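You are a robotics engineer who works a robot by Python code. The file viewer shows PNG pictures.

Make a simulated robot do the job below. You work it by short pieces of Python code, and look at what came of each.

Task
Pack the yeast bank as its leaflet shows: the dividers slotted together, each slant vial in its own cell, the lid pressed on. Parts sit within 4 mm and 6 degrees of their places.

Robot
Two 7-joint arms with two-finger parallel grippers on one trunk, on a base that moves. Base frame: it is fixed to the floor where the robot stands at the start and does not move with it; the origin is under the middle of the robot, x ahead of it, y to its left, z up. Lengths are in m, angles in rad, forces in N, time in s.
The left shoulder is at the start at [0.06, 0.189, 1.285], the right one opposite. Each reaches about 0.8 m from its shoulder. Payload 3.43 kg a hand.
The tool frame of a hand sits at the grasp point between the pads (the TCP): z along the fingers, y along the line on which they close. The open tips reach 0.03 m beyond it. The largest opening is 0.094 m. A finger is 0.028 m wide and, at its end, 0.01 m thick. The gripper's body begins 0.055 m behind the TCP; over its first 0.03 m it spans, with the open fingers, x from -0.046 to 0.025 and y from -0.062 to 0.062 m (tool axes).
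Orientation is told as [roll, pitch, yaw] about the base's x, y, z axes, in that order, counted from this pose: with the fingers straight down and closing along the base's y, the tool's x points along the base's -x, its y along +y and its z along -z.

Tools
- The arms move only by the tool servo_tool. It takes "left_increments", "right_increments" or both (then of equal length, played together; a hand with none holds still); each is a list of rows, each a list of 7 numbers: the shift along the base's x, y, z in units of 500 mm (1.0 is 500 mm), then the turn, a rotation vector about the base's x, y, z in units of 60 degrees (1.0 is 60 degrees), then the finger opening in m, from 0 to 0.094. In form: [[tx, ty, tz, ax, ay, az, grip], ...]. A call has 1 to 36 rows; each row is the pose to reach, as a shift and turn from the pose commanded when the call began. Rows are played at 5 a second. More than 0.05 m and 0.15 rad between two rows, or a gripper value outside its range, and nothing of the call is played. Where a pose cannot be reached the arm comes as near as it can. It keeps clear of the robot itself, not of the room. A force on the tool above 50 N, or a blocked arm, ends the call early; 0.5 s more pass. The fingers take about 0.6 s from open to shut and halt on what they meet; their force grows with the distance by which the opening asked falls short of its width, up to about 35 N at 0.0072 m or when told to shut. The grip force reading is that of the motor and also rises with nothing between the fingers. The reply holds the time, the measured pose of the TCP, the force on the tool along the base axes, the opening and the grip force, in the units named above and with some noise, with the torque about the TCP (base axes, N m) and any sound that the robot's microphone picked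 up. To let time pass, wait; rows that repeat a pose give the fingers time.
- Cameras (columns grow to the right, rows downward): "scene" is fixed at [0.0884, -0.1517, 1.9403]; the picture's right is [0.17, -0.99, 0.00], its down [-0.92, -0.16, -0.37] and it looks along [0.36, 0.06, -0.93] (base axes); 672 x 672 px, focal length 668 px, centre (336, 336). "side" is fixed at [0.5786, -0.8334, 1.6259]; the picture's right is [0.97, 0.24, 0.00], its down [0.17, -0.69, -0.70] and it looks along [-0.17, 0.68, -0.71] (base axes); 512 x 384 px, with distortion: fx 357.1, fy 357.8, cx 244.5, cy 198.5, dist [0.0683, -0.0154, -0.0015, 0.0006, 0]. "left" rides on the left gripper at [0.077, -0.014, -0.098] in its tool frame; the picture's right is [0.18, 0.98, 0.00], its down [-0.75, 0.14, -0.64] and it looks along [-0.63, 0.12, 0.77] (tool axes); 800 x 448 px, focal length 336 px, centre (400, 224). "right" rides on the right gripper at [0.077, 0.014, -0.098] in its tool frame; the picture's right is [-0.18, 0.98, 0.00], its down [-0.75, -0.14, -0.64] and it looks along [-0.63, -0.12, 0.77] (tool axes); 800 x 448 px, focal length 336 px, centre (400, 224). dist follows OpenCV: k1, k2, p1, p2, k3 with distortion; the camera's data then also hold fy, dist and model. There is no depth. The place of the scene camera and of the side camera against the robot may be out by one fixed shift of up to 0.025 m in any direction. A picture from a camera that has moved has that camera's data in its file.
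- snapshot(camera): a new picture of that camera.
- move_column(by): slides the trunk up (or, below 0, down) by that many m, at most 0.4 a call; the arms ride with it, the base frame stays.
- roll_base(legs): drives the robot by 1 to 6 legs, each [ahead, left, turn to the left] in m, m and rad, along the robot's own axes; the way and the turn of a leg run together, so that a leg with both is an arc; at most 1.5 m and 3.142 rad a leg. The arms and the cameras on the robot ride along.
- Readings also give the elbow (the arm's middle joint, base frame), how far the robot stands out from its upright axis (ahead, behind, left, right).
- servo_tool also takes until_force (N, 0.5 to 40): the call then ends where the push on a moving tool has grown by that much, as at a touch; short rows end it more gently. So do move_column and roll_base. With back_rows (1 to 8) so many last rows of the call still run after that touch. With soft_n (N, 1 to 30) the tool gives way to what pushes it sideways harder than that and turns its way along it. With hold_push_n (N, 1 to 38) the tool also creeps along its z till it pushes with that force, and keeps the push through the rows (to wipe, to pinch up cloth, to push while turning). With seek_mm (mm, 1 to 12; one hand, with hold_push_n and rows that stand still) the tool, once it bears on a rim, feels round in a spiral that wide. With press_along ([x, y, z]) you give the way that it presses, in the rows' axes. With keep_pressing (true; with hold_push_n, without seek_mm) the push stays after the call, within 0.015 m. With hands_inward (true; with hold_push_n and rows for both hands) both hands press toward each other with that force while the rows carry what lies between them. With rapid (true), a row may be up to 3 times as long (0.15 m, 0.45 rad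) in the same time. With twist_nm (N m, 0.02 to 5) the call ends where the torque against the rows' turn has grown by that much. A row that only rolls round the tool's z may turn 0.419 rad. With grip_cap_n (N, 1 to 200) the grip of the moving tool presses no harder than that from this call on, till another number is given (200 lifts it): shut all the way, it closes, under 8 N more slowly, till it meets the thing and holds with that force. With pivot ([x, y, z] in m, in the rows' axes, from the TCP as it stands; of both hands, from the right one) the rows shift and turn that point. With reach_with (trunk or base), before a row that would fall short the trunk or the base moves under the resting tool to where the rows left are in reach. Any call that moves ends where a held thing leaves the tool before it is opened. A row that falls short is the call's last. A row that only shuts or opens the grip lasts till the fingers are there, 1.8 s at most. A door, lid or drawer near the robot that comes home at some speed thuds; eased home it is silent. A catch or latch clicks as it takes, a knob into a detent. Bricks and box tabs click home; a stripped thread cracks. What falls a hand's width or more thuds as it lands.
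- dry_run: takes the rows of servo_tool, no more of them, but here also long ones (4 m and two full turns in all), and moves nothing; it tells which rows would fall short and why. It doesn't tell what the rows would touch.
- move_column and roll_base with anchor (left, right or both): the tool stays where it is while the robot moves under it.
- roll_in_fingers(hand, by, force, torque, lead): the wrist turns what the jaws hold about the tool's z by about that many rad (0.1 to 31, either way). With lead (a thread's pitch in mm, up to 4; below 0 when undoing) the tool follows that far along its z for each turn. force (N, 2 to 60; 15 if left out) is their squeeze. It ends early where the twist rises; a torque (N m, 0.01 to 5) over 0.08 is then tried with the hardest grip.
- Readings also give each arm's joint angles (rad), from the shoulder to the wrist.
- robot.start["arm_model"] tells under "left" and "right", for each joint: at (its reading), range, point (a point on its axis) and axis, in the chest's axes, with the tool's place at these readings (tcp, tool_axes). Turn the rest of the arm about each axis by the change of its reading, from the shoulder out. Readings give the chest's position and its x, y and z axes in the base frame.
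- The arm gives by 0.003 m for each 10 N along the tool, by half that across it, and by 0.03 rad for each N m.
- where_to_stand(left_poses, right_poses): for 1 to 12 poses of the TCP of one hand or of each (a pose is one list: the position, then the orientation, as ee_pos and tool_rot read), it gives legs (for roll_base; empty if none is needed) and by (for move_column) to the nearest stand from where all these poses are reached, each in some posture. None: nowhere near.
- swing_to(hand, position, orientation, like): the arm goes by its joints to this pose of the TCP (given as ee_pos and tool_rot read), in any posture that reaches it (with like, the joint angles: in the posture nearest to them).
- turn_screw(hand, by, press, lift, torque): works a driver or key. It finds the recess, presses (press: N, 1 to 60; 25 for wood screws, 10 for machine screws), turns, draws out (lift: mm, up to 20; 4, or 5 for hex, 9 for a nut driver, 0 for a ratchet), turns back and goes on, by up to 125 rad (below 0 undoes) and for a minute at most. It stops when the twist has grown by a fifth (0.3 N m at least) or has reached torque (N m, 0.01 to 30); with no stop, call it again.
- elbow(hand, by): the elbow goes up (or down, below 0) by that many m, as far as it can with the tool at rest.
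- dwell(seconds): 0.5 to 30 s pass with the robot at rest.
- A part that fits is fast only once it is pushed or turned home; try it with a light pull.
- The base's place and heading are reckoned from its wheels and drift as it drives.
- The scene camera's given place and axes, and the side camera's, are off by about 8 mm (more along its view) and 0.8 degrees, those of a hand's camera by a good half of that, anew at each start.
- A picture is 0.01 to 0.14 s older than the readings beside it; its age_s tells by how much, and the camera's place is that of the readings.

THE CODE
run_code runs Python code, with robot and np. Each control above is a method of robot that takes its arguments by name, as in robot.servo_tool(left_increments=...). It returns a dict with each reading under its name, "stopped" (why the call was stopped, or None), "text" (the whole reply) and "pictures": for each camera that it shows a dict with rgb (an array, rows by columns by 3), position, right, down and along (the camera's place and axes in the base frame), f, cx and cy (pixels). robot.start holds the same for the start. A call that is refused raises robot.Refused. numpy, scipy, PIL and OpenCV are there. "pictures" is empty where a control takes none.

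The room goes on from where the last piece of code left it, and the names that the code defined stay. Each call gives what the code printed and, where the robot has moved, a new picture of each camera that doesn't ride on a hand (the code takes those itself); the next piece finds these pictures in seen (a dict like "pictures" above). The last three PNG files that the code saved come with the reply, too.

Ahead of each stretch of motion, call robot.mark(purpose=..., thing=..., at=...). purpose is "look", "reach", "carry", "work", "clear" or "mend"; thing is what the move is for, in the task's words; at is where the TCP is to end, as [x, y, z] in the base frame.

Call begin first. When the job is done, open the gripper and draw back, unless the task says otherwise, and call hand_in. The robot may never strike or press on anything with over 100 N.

Request:
begin()

```text
The code runs in /workdir/runs/start0.
time_s: 0.0
left_ee_pos: [0.437, 0.1369, 1.0843]
left_tool_rot: [0.004, -0.001, -0.001]
left_contact_force: [0.8, 0.0, 0.2]
left_torque: [-0.01, 0.03, -0.02]
left_gripper_width: 0.0938
left_finger_force: 0.0
left_joint angles: [-0.136, 0.464, 0.384, 1.765, 0.0, 0.529, 0.136]
left_elbow: [0.2689, 0.1589, 1.5066]
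right_ee_pos: [0.2734, -0.4778, 1.1445]
right_tool_rot: [0.002, 0.001, -0.001]
right_contact_force: [0.1, 0.1, 0.3]
right_torque: [0.02, 0.03, 0.01]
right_gripper_width: 0.0941
right_finger_force: 0.1
right_joint angles: [0.935, 0.3, 0.314, 1.883, 0.0, 0.644, -0.937]
right_elbow: [0.1575, -0.3233, 1.5449]
trunk travel left (down, up): [-0.857, 0.133]
robot x, y, heading: [-0.0001, -0.0001, 0.002]
stands out: [0.484, 0.23, 0.261, 0.54]
chest position: [0.0018, -0.0008, 1.2853]
chest axes: [[1.0, 0.0, -0.0013], [0.0, 1.0, 0.001], [0.0013, -0.001, 1.0]]
at 0 s; pictures: scene, side
```

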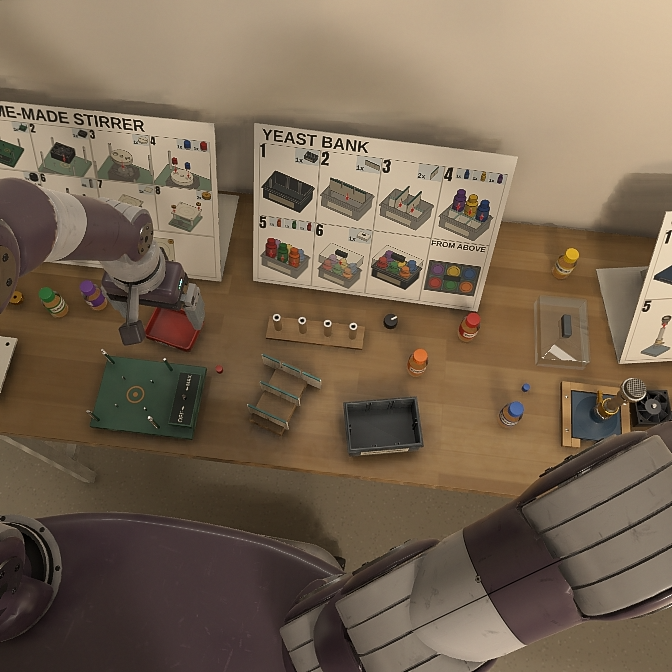

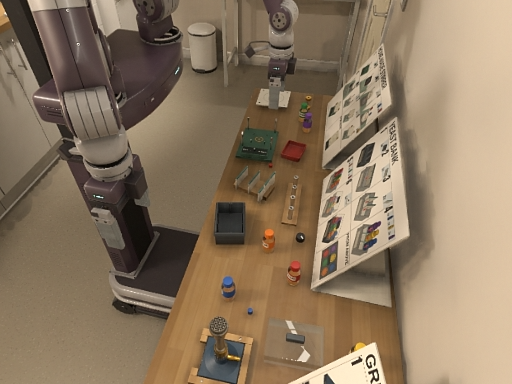

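```python
from PIL import Image
import cv2, json
print(robot.start.keys())
print(robot.start['text'])
P={}
for c in ['scene','side','left','right']:
    r=robot.snapshot(camera=c)
    P[c]=r['pictures'][c]
    print(c,{k:v for k,v in P[c].items() if k!='rgb'})
    Image.fromarray(P[c]['rgb']).save(f'{c}0.png')
def crop(img,x0,y0,x1,y1,s,name):
    im=Image.fromarray(img[y0:y1,x0:x1]).resize(((x1-x0)*s,(y1-y0)*s),Image.LANCZOS); im.save(name)
crop(P['scene']['rgb'],245,115,525,320,5,'leaf.png')
print(robot.start['arm_model'])
```

```text
dict_keys(['stopped', 'text', 'time_s', 'left_ee_pos', 'left_tool_rot', 'left_contact_force', 'left_torque', 'left_gripper_width', 'left_finger_force', 'left_joint angles', 'left_elbow', 'right_ee_pos', 'right_tool_rot', 'right_contact_force', 'right_torque', 'right_gripper_width', 'right_finger_force', 'right_joint angles', 'right_elbow', 'trunk travel left (down, up)', 'robot x, y, heading', 'stands out', 'chest position', 'chest axes', 'pictures', 'arm_model'])
time_s: 0.0
left_ee_pos: [0.437, 0.1369, 1.0843]
left_tool_rot: [0.004, -0.001, -0.001]
left_contact_force: [0.8, 0.0, 0.2]
left_torque: [-0.01, 0.03, -0.02]
left_gripper_width: 0.0938
left_finger_force: 0.0
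left_joint angles: [-0.136, 0.464, 0.384, 1.765, 0.0, 0.529, 0.136]
left_elbow: [0.2689, 0.1589, 1.5066]
right_ee_pos: [0.2734, -0.4778, 1.1445]
right_tool_rot: [0.002, 0.001, -0.001]
right_contact_force: [0.1, 0.1, 0.3]
right_torque: [0.02, 0.03, 0.01]
right_gripper_width: 0.0941
right_finger_force: 0.1
right_joint angles: [0.935, 0.3, 0.314, 1.883, 0.0, 0.644, -0.937]
right_elbow: [0.1575, -0.3233, 1.5449]
trunk travel left (down, up): [-0.857, 0.133]
robot x, y, heading: [-0.0001, -0.0001, 0.002]
stands out: [0.484, 0.23, 0.261, 0.54]
chest position: [0.0018, -0.0008, 1.2853]
chest axes: [[1.0, 0.0, -0.0013], [0.0, 1.0, 0.001], [0.0013, -0.001, 1.0]]
scene {'position': array([ 0.0884, -0.1517,  1.9403]), 'right': array([ 0.1693, -0.9856,  0.    ]), 'down': array([-0.9172, -0.1576, -0.3659]), 'along': array([ 0.3606,  0.062 , -0.9307]), 'f': 668.4, 'cx': 336.0, 'cy': 336.0, 'age_s': 0.044}
side {'position': array([ 0.5786, -0.8334,  1.6259]), 'right': array([0.9699, 0.2434, 0.    ]), 'down': array([ 0.1738, -0.6925, -0.7002]), 'along': array([-0.1705,  0.6791, -0.714 ]), 'f': 357.1, 'cx': 244.5, 'cy': 198.5, 'fy': 357.8, 'dist': array([ 0.0683, -0.0154, -0.0015,  0.0006,  0.    ]), 'model': 'radial', 'age_s': 0.048}
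left {'position': array([0.3594, 0.1225, 1.1827]), 'right': array([-0.1826,  0.9832,  0.0041]), 'down': array([0.7541, 0.1374, 0.6422]), 'along': array([ 0.6309,  0.1204, -0.7665]), 'f': 335.6, 'cx': 400.0, 'cy': 224.0, 'age_s': 0.036}
right {'position': array([ 0.198 , -0.463 ,  1.2438]), 'right': array([0.1866, 0.9824, 0.0019]), 'down': array([ 0.7543, -0.1445,  0.6405]), 'along': array([ 0.6294, -0.118 , -0.768 ]), 'f': 335.6, 'cx': 400.0, 'cy': 224.0, 'age_s': 0.031}
{'left': {'at': [-0.13544, 0.46373, 0.3845, 1.76488, -0.00017, 0.52814, 0.13561], 'range': [[-2.25147, 2.25147], [-0.31416, 2.70526], [-0.45379, 1.65806], [0.03491, 2.56563], [-2.86234, 2.86234], [-2.00713, 0.95993], [-3.00197, 3.00197]], 'point': [[0.0585, 0.19, -0.0997], [0.0584, 0.1901, 0.0003], [0.1285, 0.1806, 0.1424], [0.2691, 0.1615, 0.2216], [0.3421, 0.1515, 0.1644], [0.4343, 0.1388, 0.0057], [0.4344, 0.1388, -0.0643]], 'axis': [[-0.0013, 0.001, 1.0], [0.1351, 0.9908, -0.0008], [0.1351, 0.9908, -0.0008], [0.1351, 0.9908, -0.0008], [-0.5008, 0.069, 0.8628], [0.1352, 0.9908, -0.0007], [-0.0017, 0.0009, 1.0]], 'slides': [False, False, False, False, False, False, False], 'tcp': [0.4346, 0.1386, -0.1993], 'tool_axes': [[-1.0, 0.0, -0.0017], [0.0, 1.0, -0.0009], [0.0017, -0.0009, -1.0]]}, 'right': {'at': [0.93619, 0.30055, 0.31329, 1.88286, 0.00017, 0.64472, -0.93637], 'range': [[-2.25147, 2.25147], [-0.31416, 2.70526], [-0.45379, 1.65806], [0.03491, 2.56563], [-2.86234, 2.86234], [-2.00713, 0.95993], [-3.00197, 3.00197]], 'point': [[0.0585, -0.1877, -0.0993], [0.0584, -0.1876, 0.0007], [0.086, -0.2253, 0.1524], [0.1569, -0.3217, 0.2624], [0.2043, -0.3859, 0.2141], [0.27, -0.4751, 0.0673], [0.2701, -0.4752, -0.0027]], 'axis': [[0.0013, -0.001, -1.0], [0.8053, 0.5929, 0.0005], [0.8053, 0.5929, 0.0005],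 [0.8053, 0.5929, 0.0005], [0.3573, -0.4848, -0.7983], [0.8054, 0.5927, 0.0006], [0.0015, -0.001, -1.0]], 'slides': [False, False, False, False, False, False, False], 'tcp': [0.2703, -0.4753, -0.1377], 'tool_axes': [[-1.0, 0.0, -0.0015], [0.0, 1.0, -0.001], [0.0015, -0.001, -1.0]]}}
at 0 s; pictures: left0.png, right0.png, leaf.png
```

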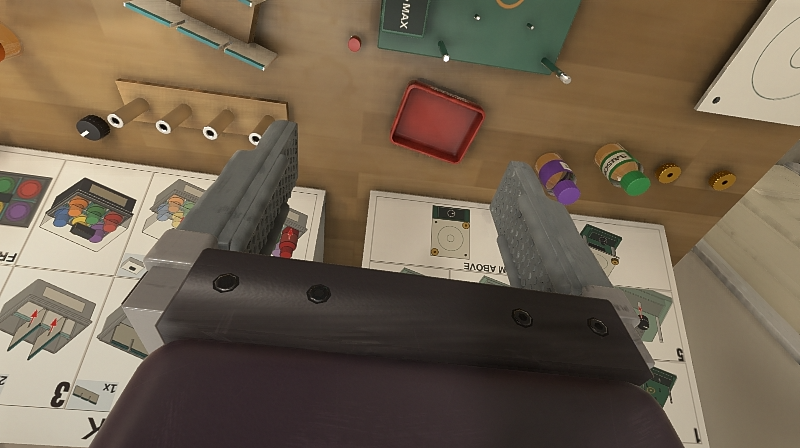

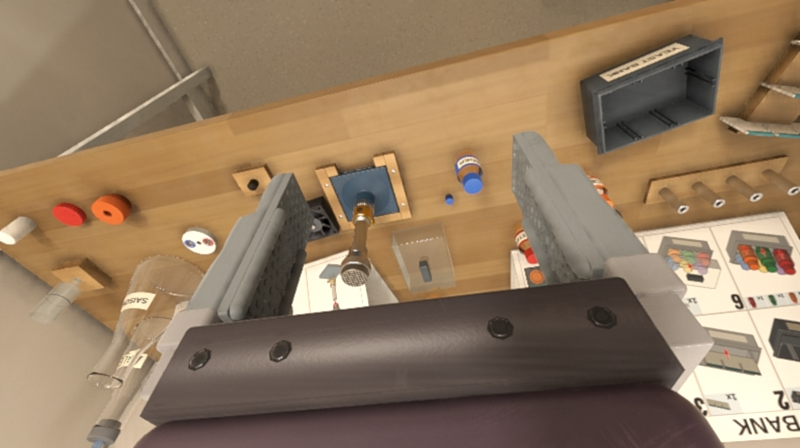

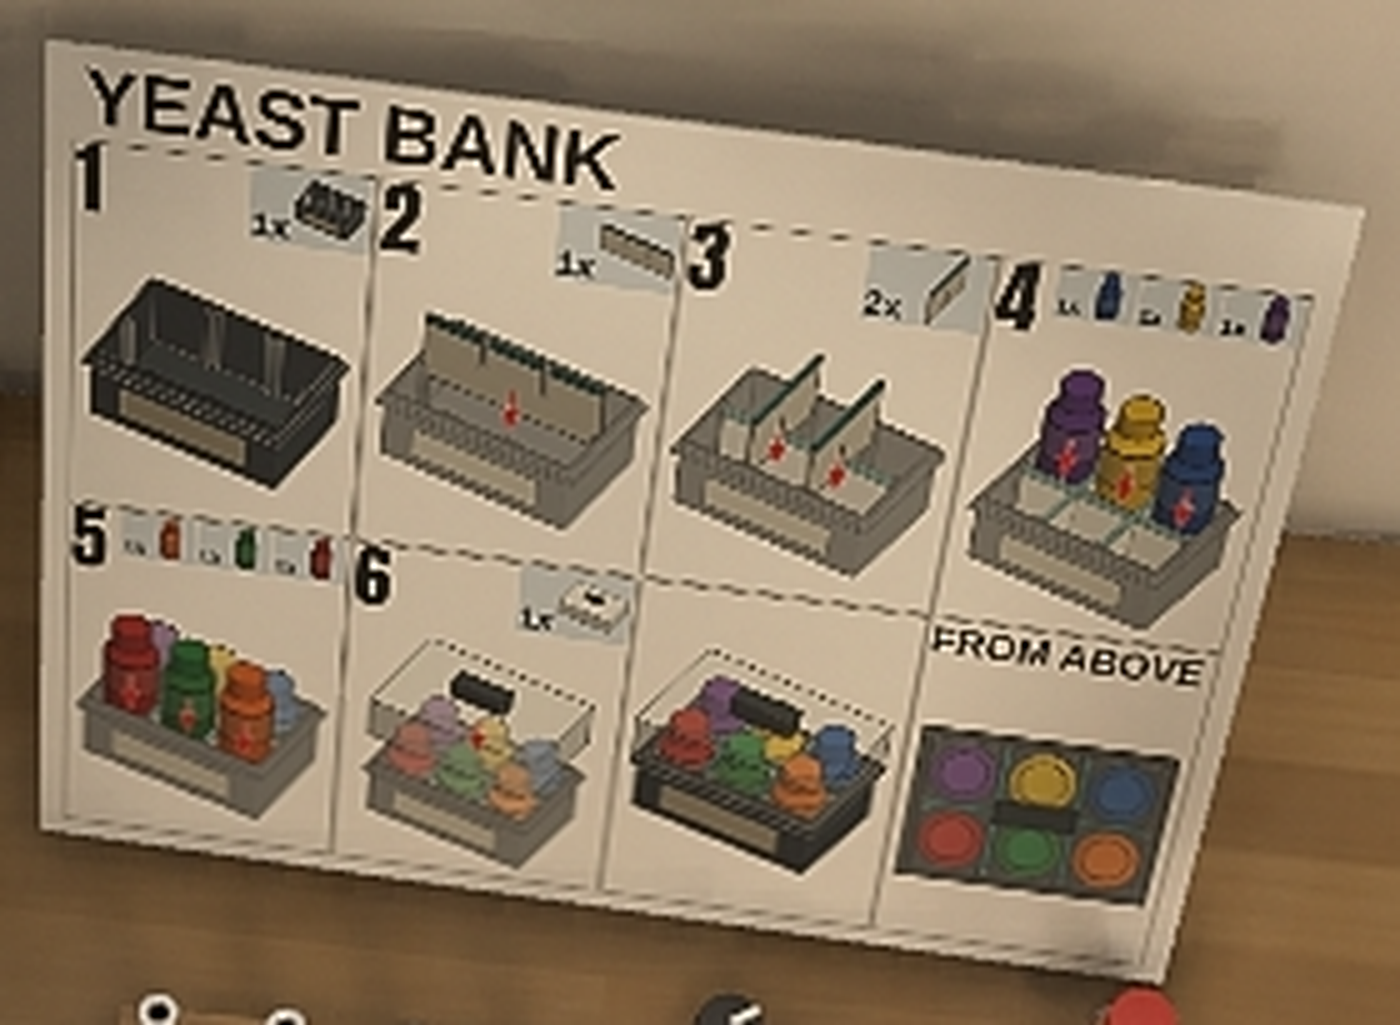

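```python
def avg(c,n=6):
    a=[];
    for i in range(n):
        p=robot.snapshot(camera=c)['pictures'][c]; a.append(p['rgb'].astype(float))
    p=dict(p); p['rgb']=np.clip(np.mean(a,0)+.5,0,255).astype(np.uint8); return p
for c in P: P[c]=avg(c)
crop(P['scene']['rgb'],235,335,445,470,7,'a.png')
crop(P['scene']['rgb'],395,235,615,445,6,'b.png')
crop(P['side']['rgb'],200,155,320,260,10,'c.png')
```

```text
at 0 s; pictures: a.png, b.png, c.png
```

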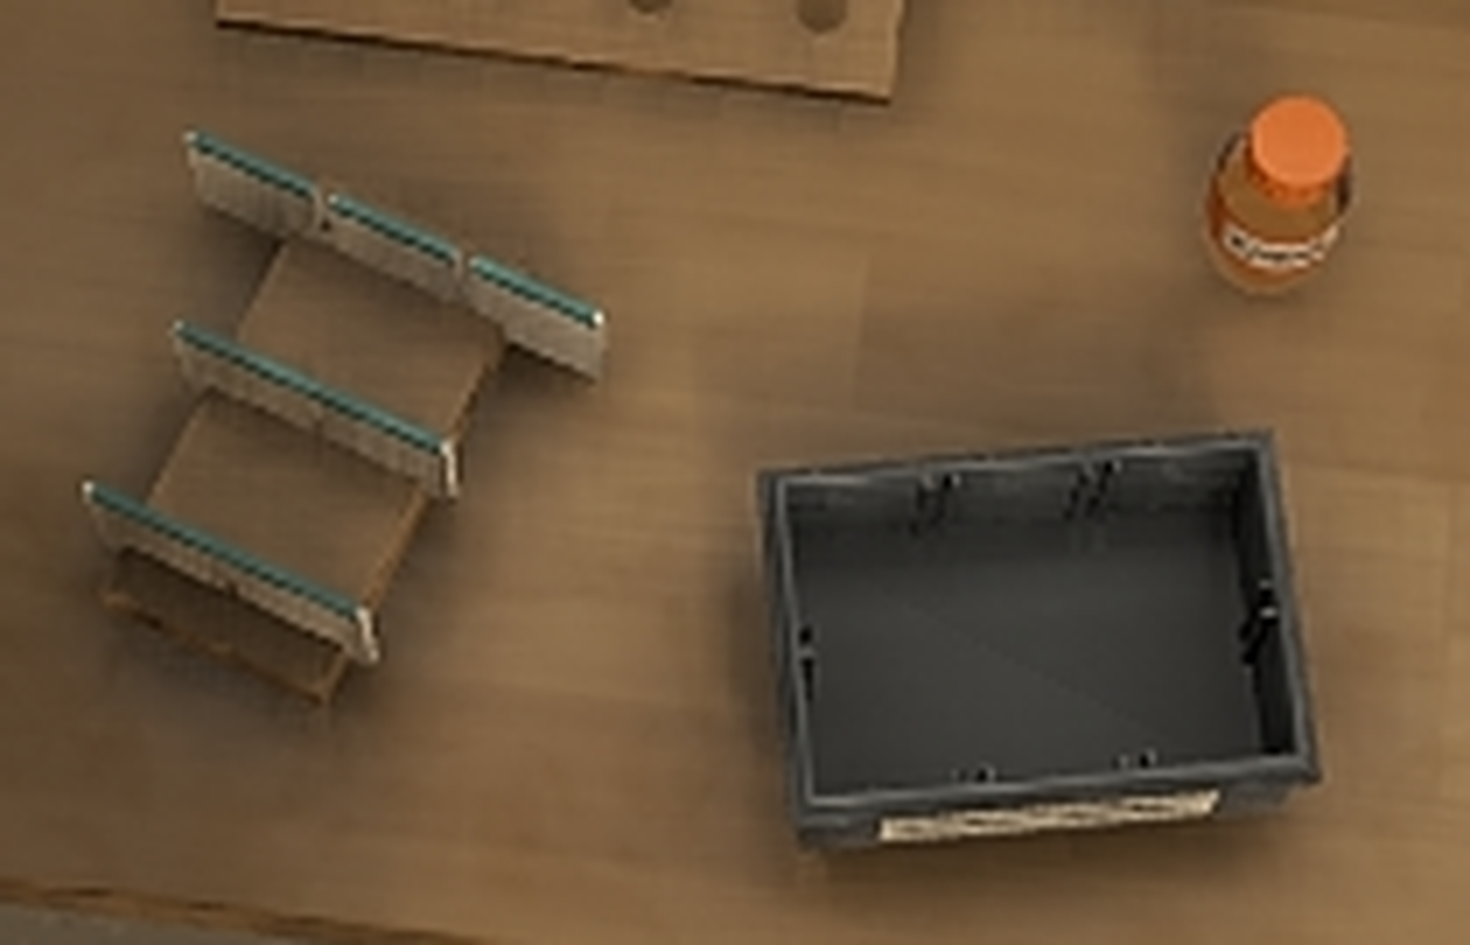

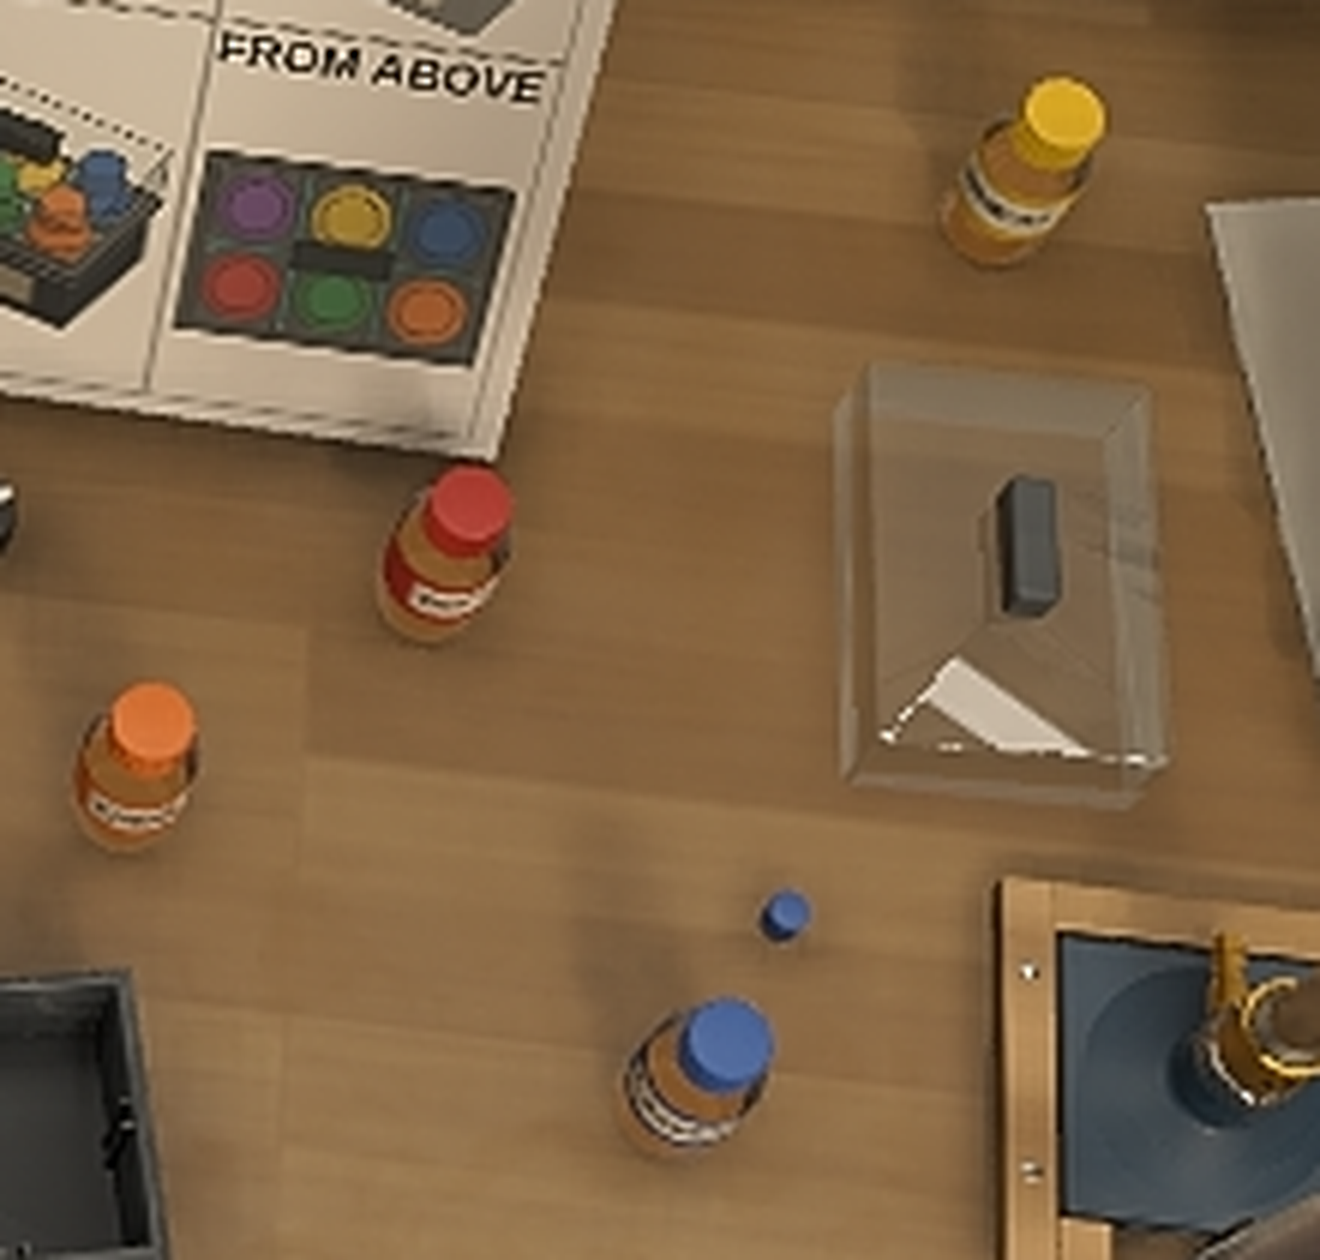

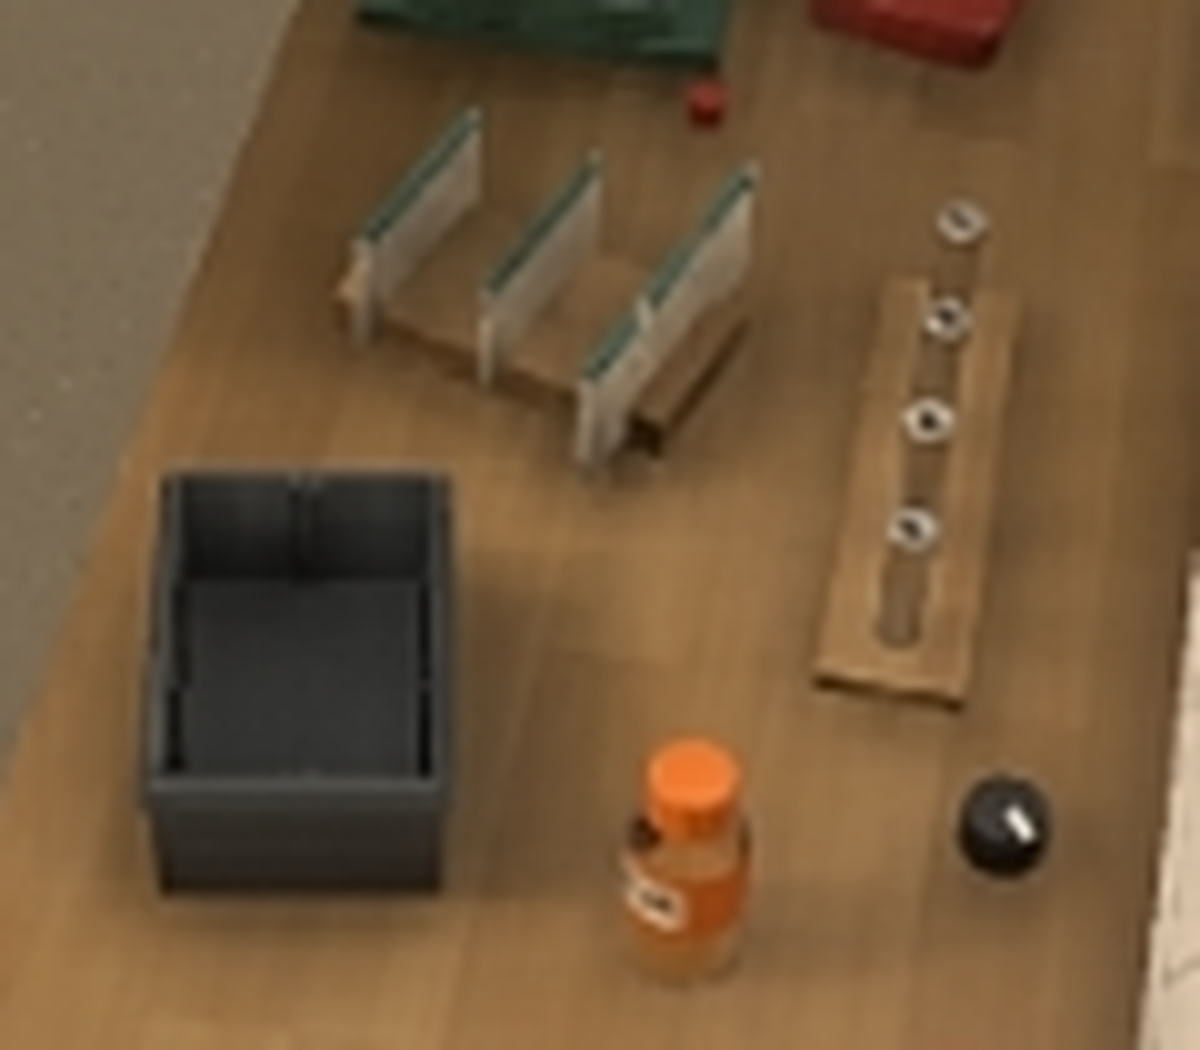

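```python
from PIL import ImageDraw
def crop(img,x0,y0,x1,y1,s,name,pts=None,lines=None,grid=10,gain=1.0):
    a=img[y0:y1,x0:x1]
    if gain!=1.0: a=(255*(a/255.)**(1/gain)).astype(np.uint8)
    im=Image.fromarray(a).resize((a.shape[1]*s,a.shape[0]*s),Image.BICUBIC)
    d=ImageDraw.Draw(im)
    if grid:
        for x in range((x0//grid+1)*grid,x1,grid):
            d.line([((x-x0)*s,0),((x-x0)*s,8)],fill='yellow'); d.text(((x-x0)*s+2,8),str(x),fill='yellow')
        for y in range((y0//grid+1)*grid,y1,grid):
            d.line([(0,(y-y0)*s),(8,(y-y0)*s)],fill='yellow'); d.text((10,(y-y0)*s-4),str(y),fill='yellow')
    if pts is not None:
        for u,v in pts:
            X,Y=(u-x0)*s,(v-y0)*s; d.ellipse([X-2,Y-2,X+2,Y+2],outline='magenta')
    if lines is not None:
        for L in lines:
            d.line([((u-x0)*s,(v-y0)*s) for u,v in L],fill='magenta')
    im.save(name)
crop(P['left']['rgb'],60,0,380,170,5,'a.png',grid=20)
crop(P['right']['rgb'],560,20,800,230,6,'b.png',grid=20)
crop(P['right']['rgb'],370,130,620,310,6,'c.png',grid=20)
```

```text
at 0 s; pictures: a.png, b.png, c.png
```

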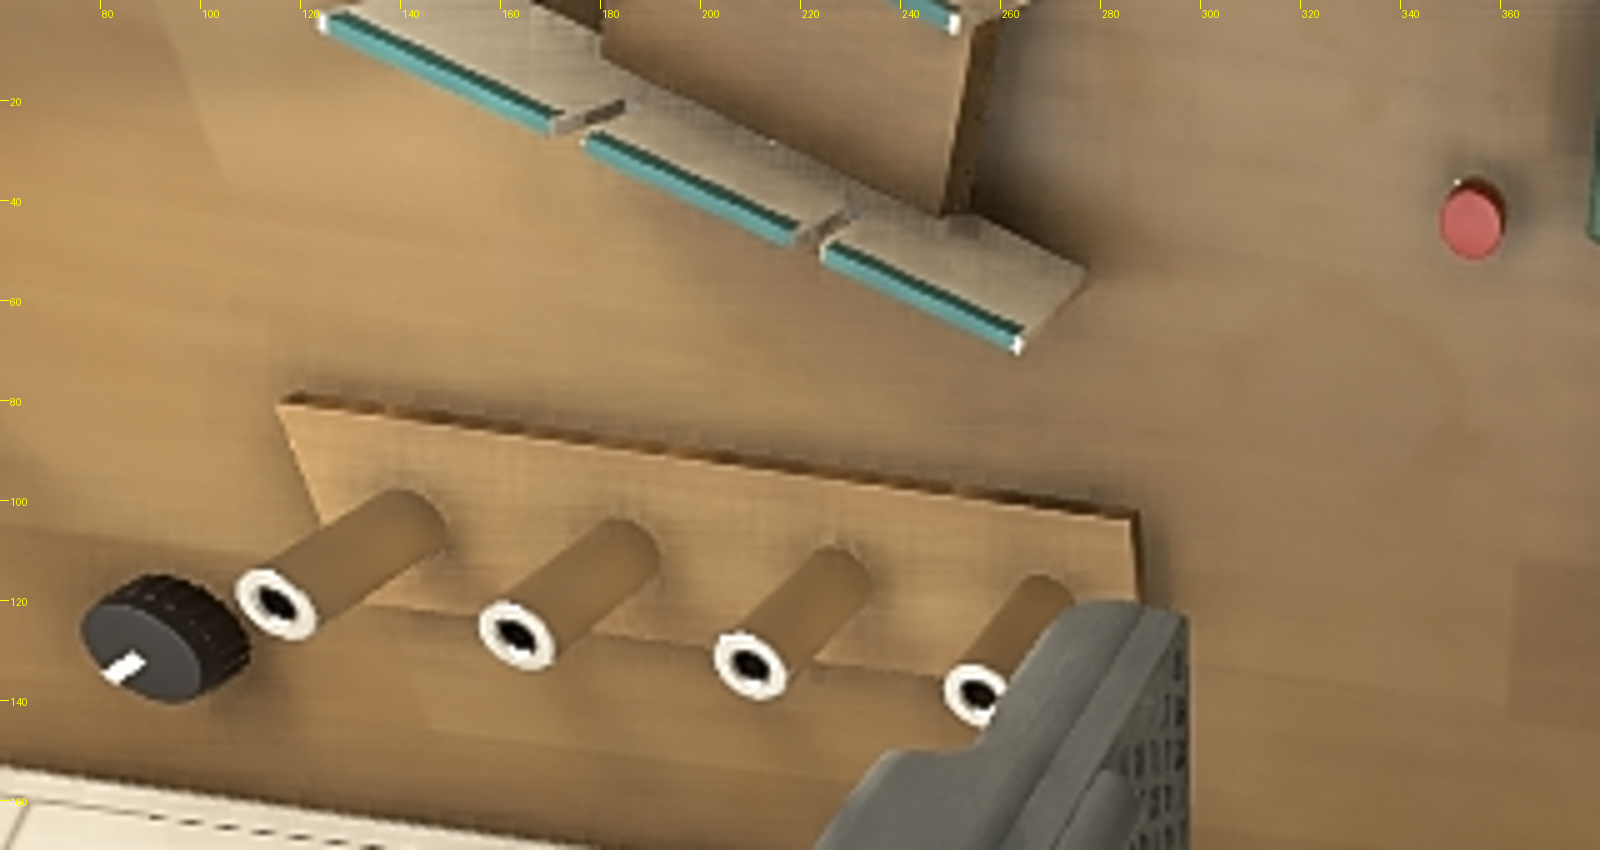

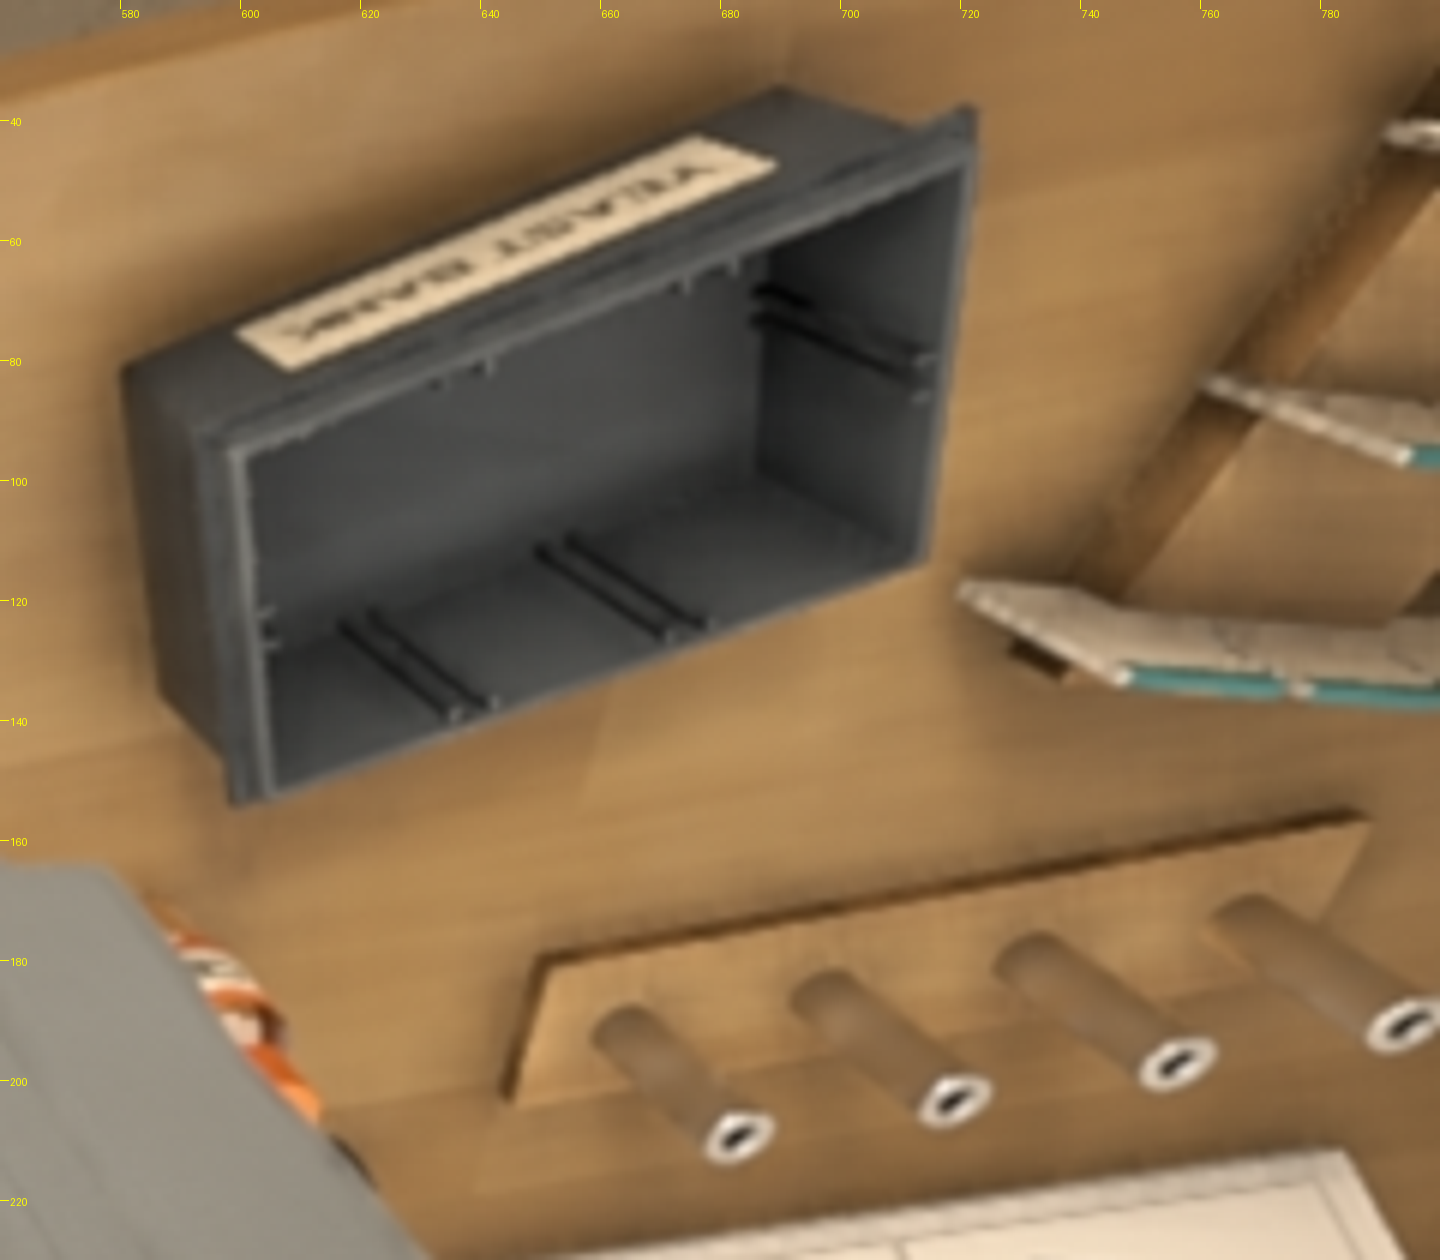

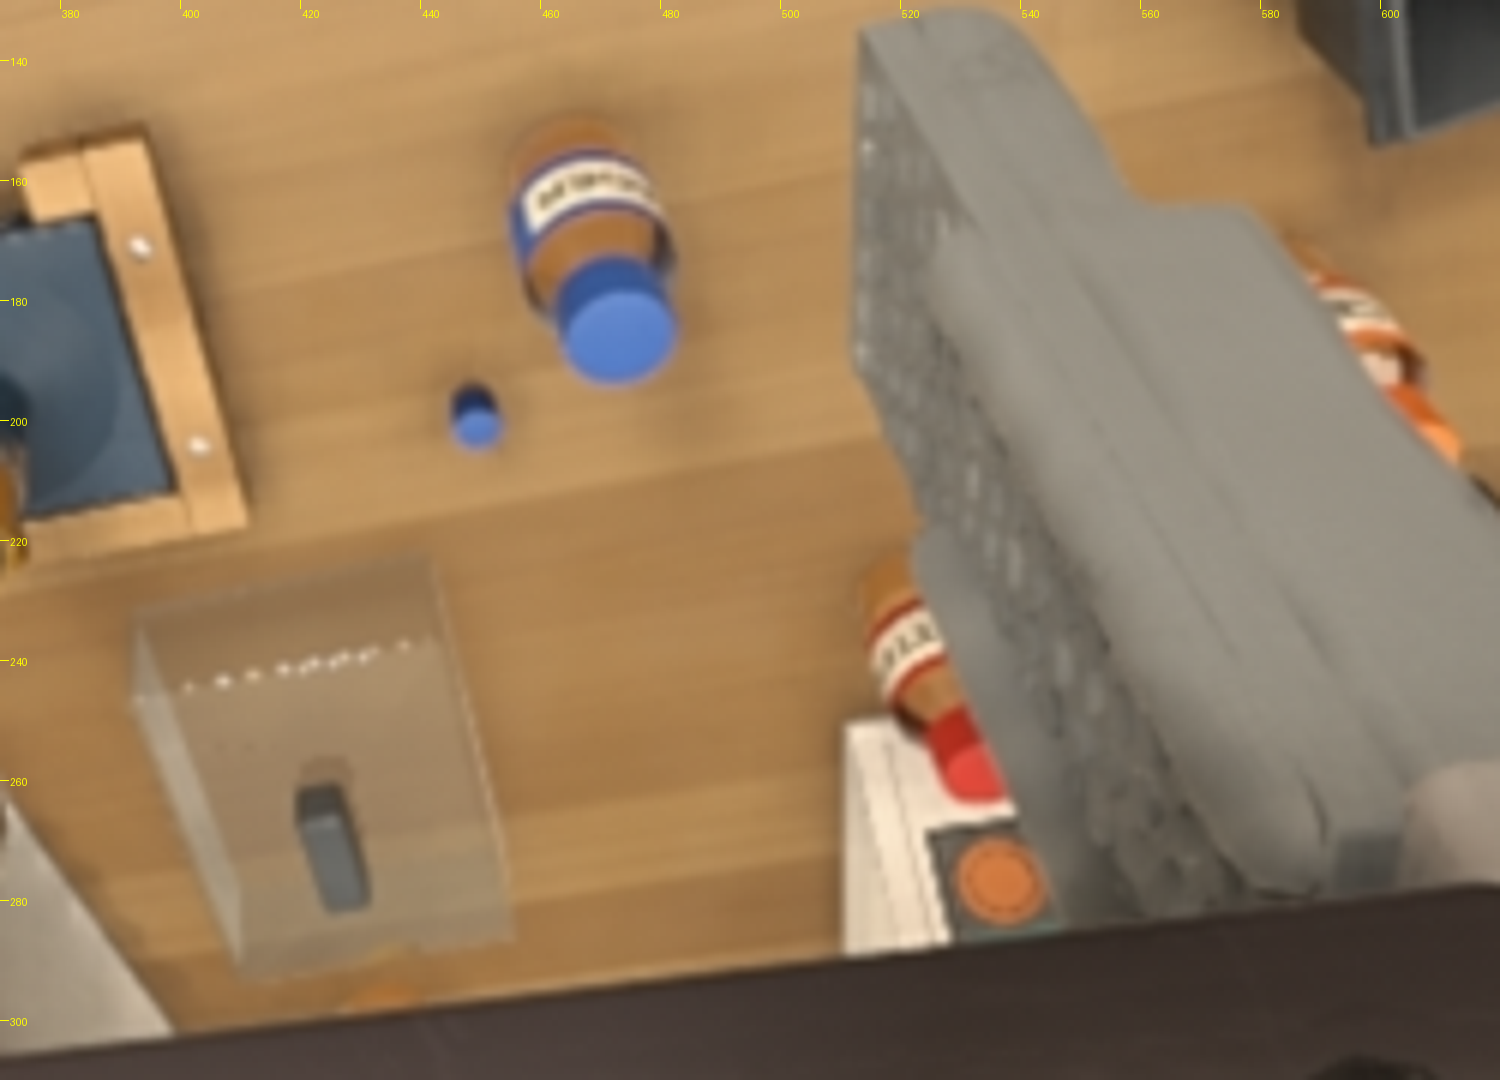

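```python
crop(P['scene']['rgb'],0,260,240,450,6,'a.png',grid=20)
crop(P['scene']['rgb'],240,270,420,400,8,'b.png',grid=20)
crop(P['left']['rgb'],370,0,750,230,4,'c.png',grid=20)
```

```text
at 0 s; pictures: a.png, b.png, c.png
```

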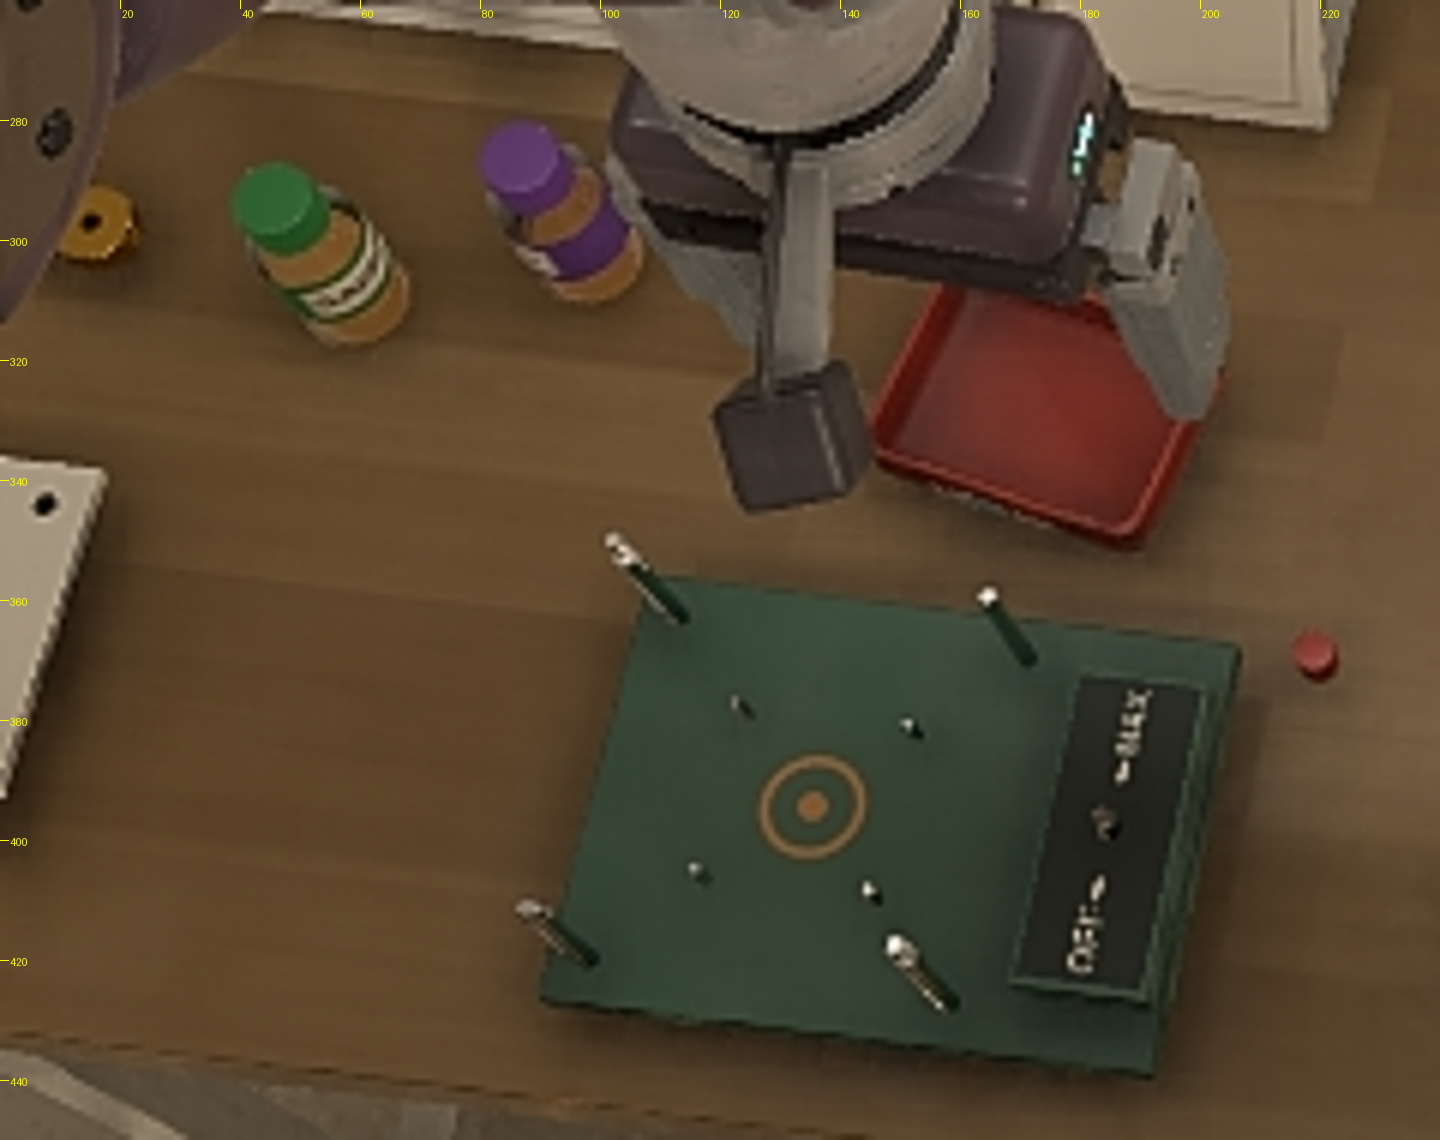

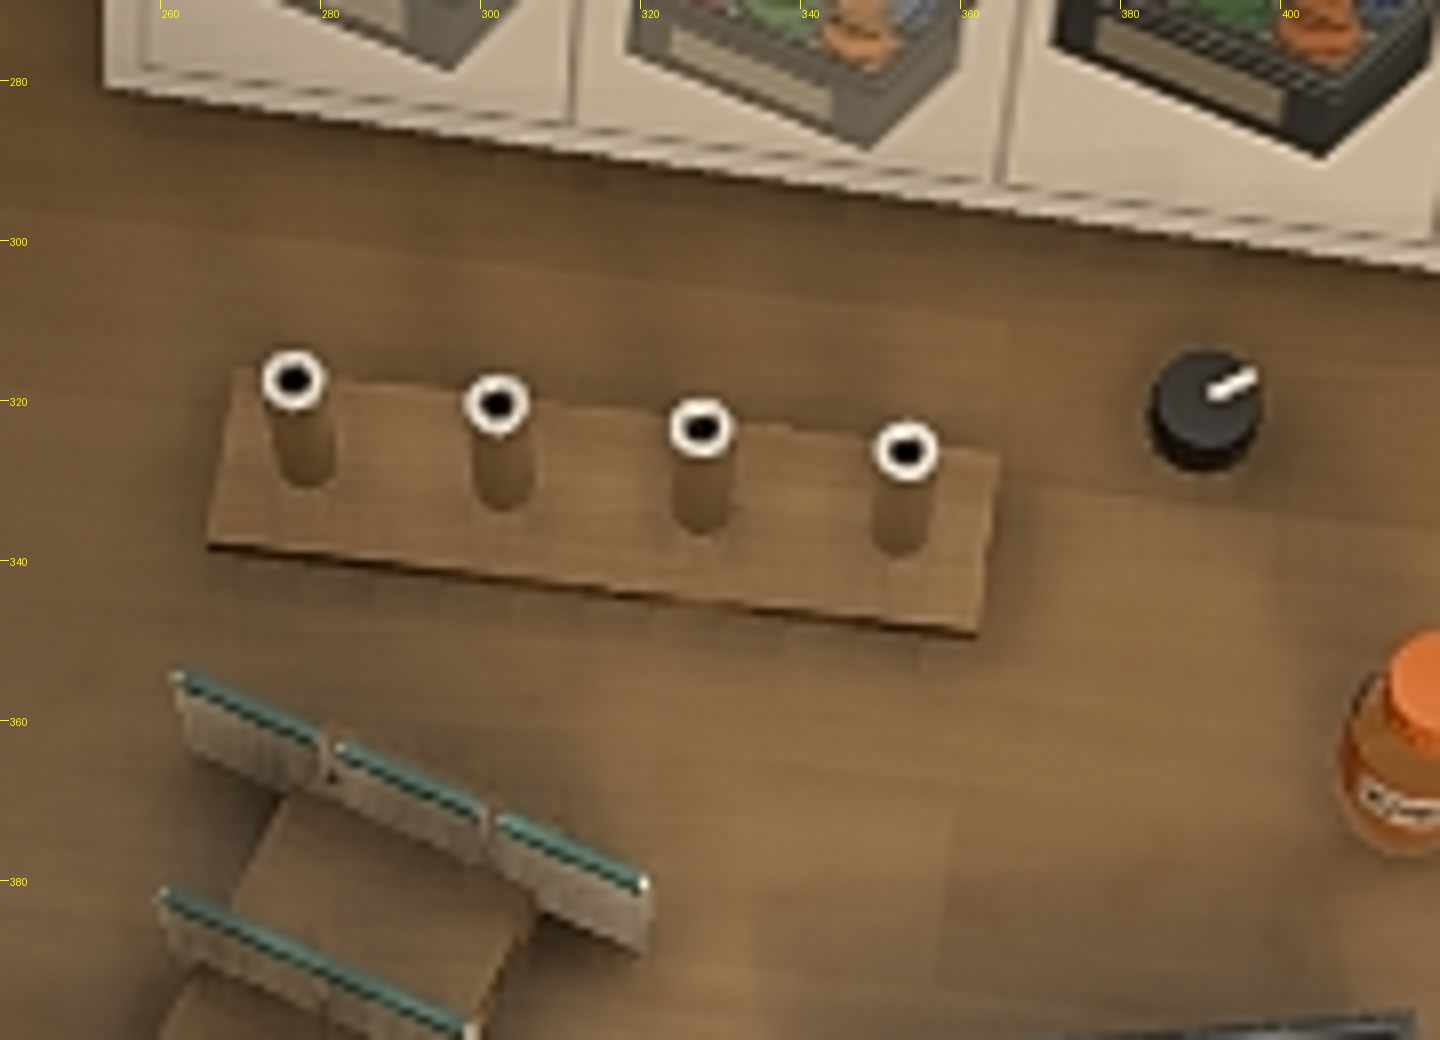

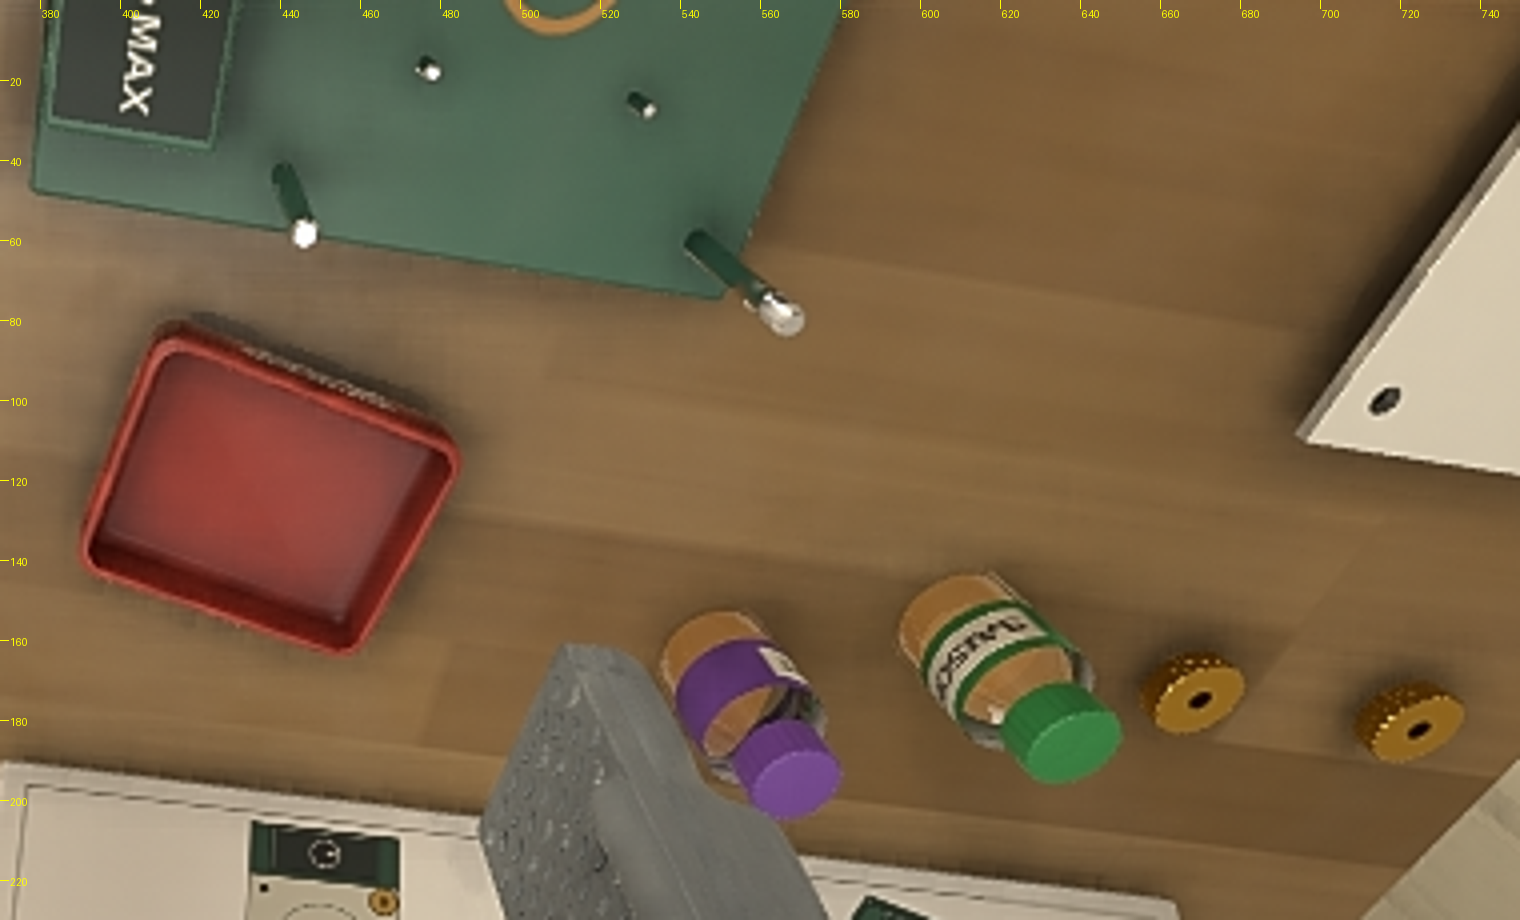

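```python
crop(P['side']['rgb'],220,80,350,180,10,'a.png',grid=20)
crop(P['side']['rgb'],180,250,400,384,7,'b.png',grid=20)
crop(P['side']['rgb'],300,30,430,320,4,'c.png',grid=20)
```

```text
at 0 s; pictures: a.png, b.png, c.png
```

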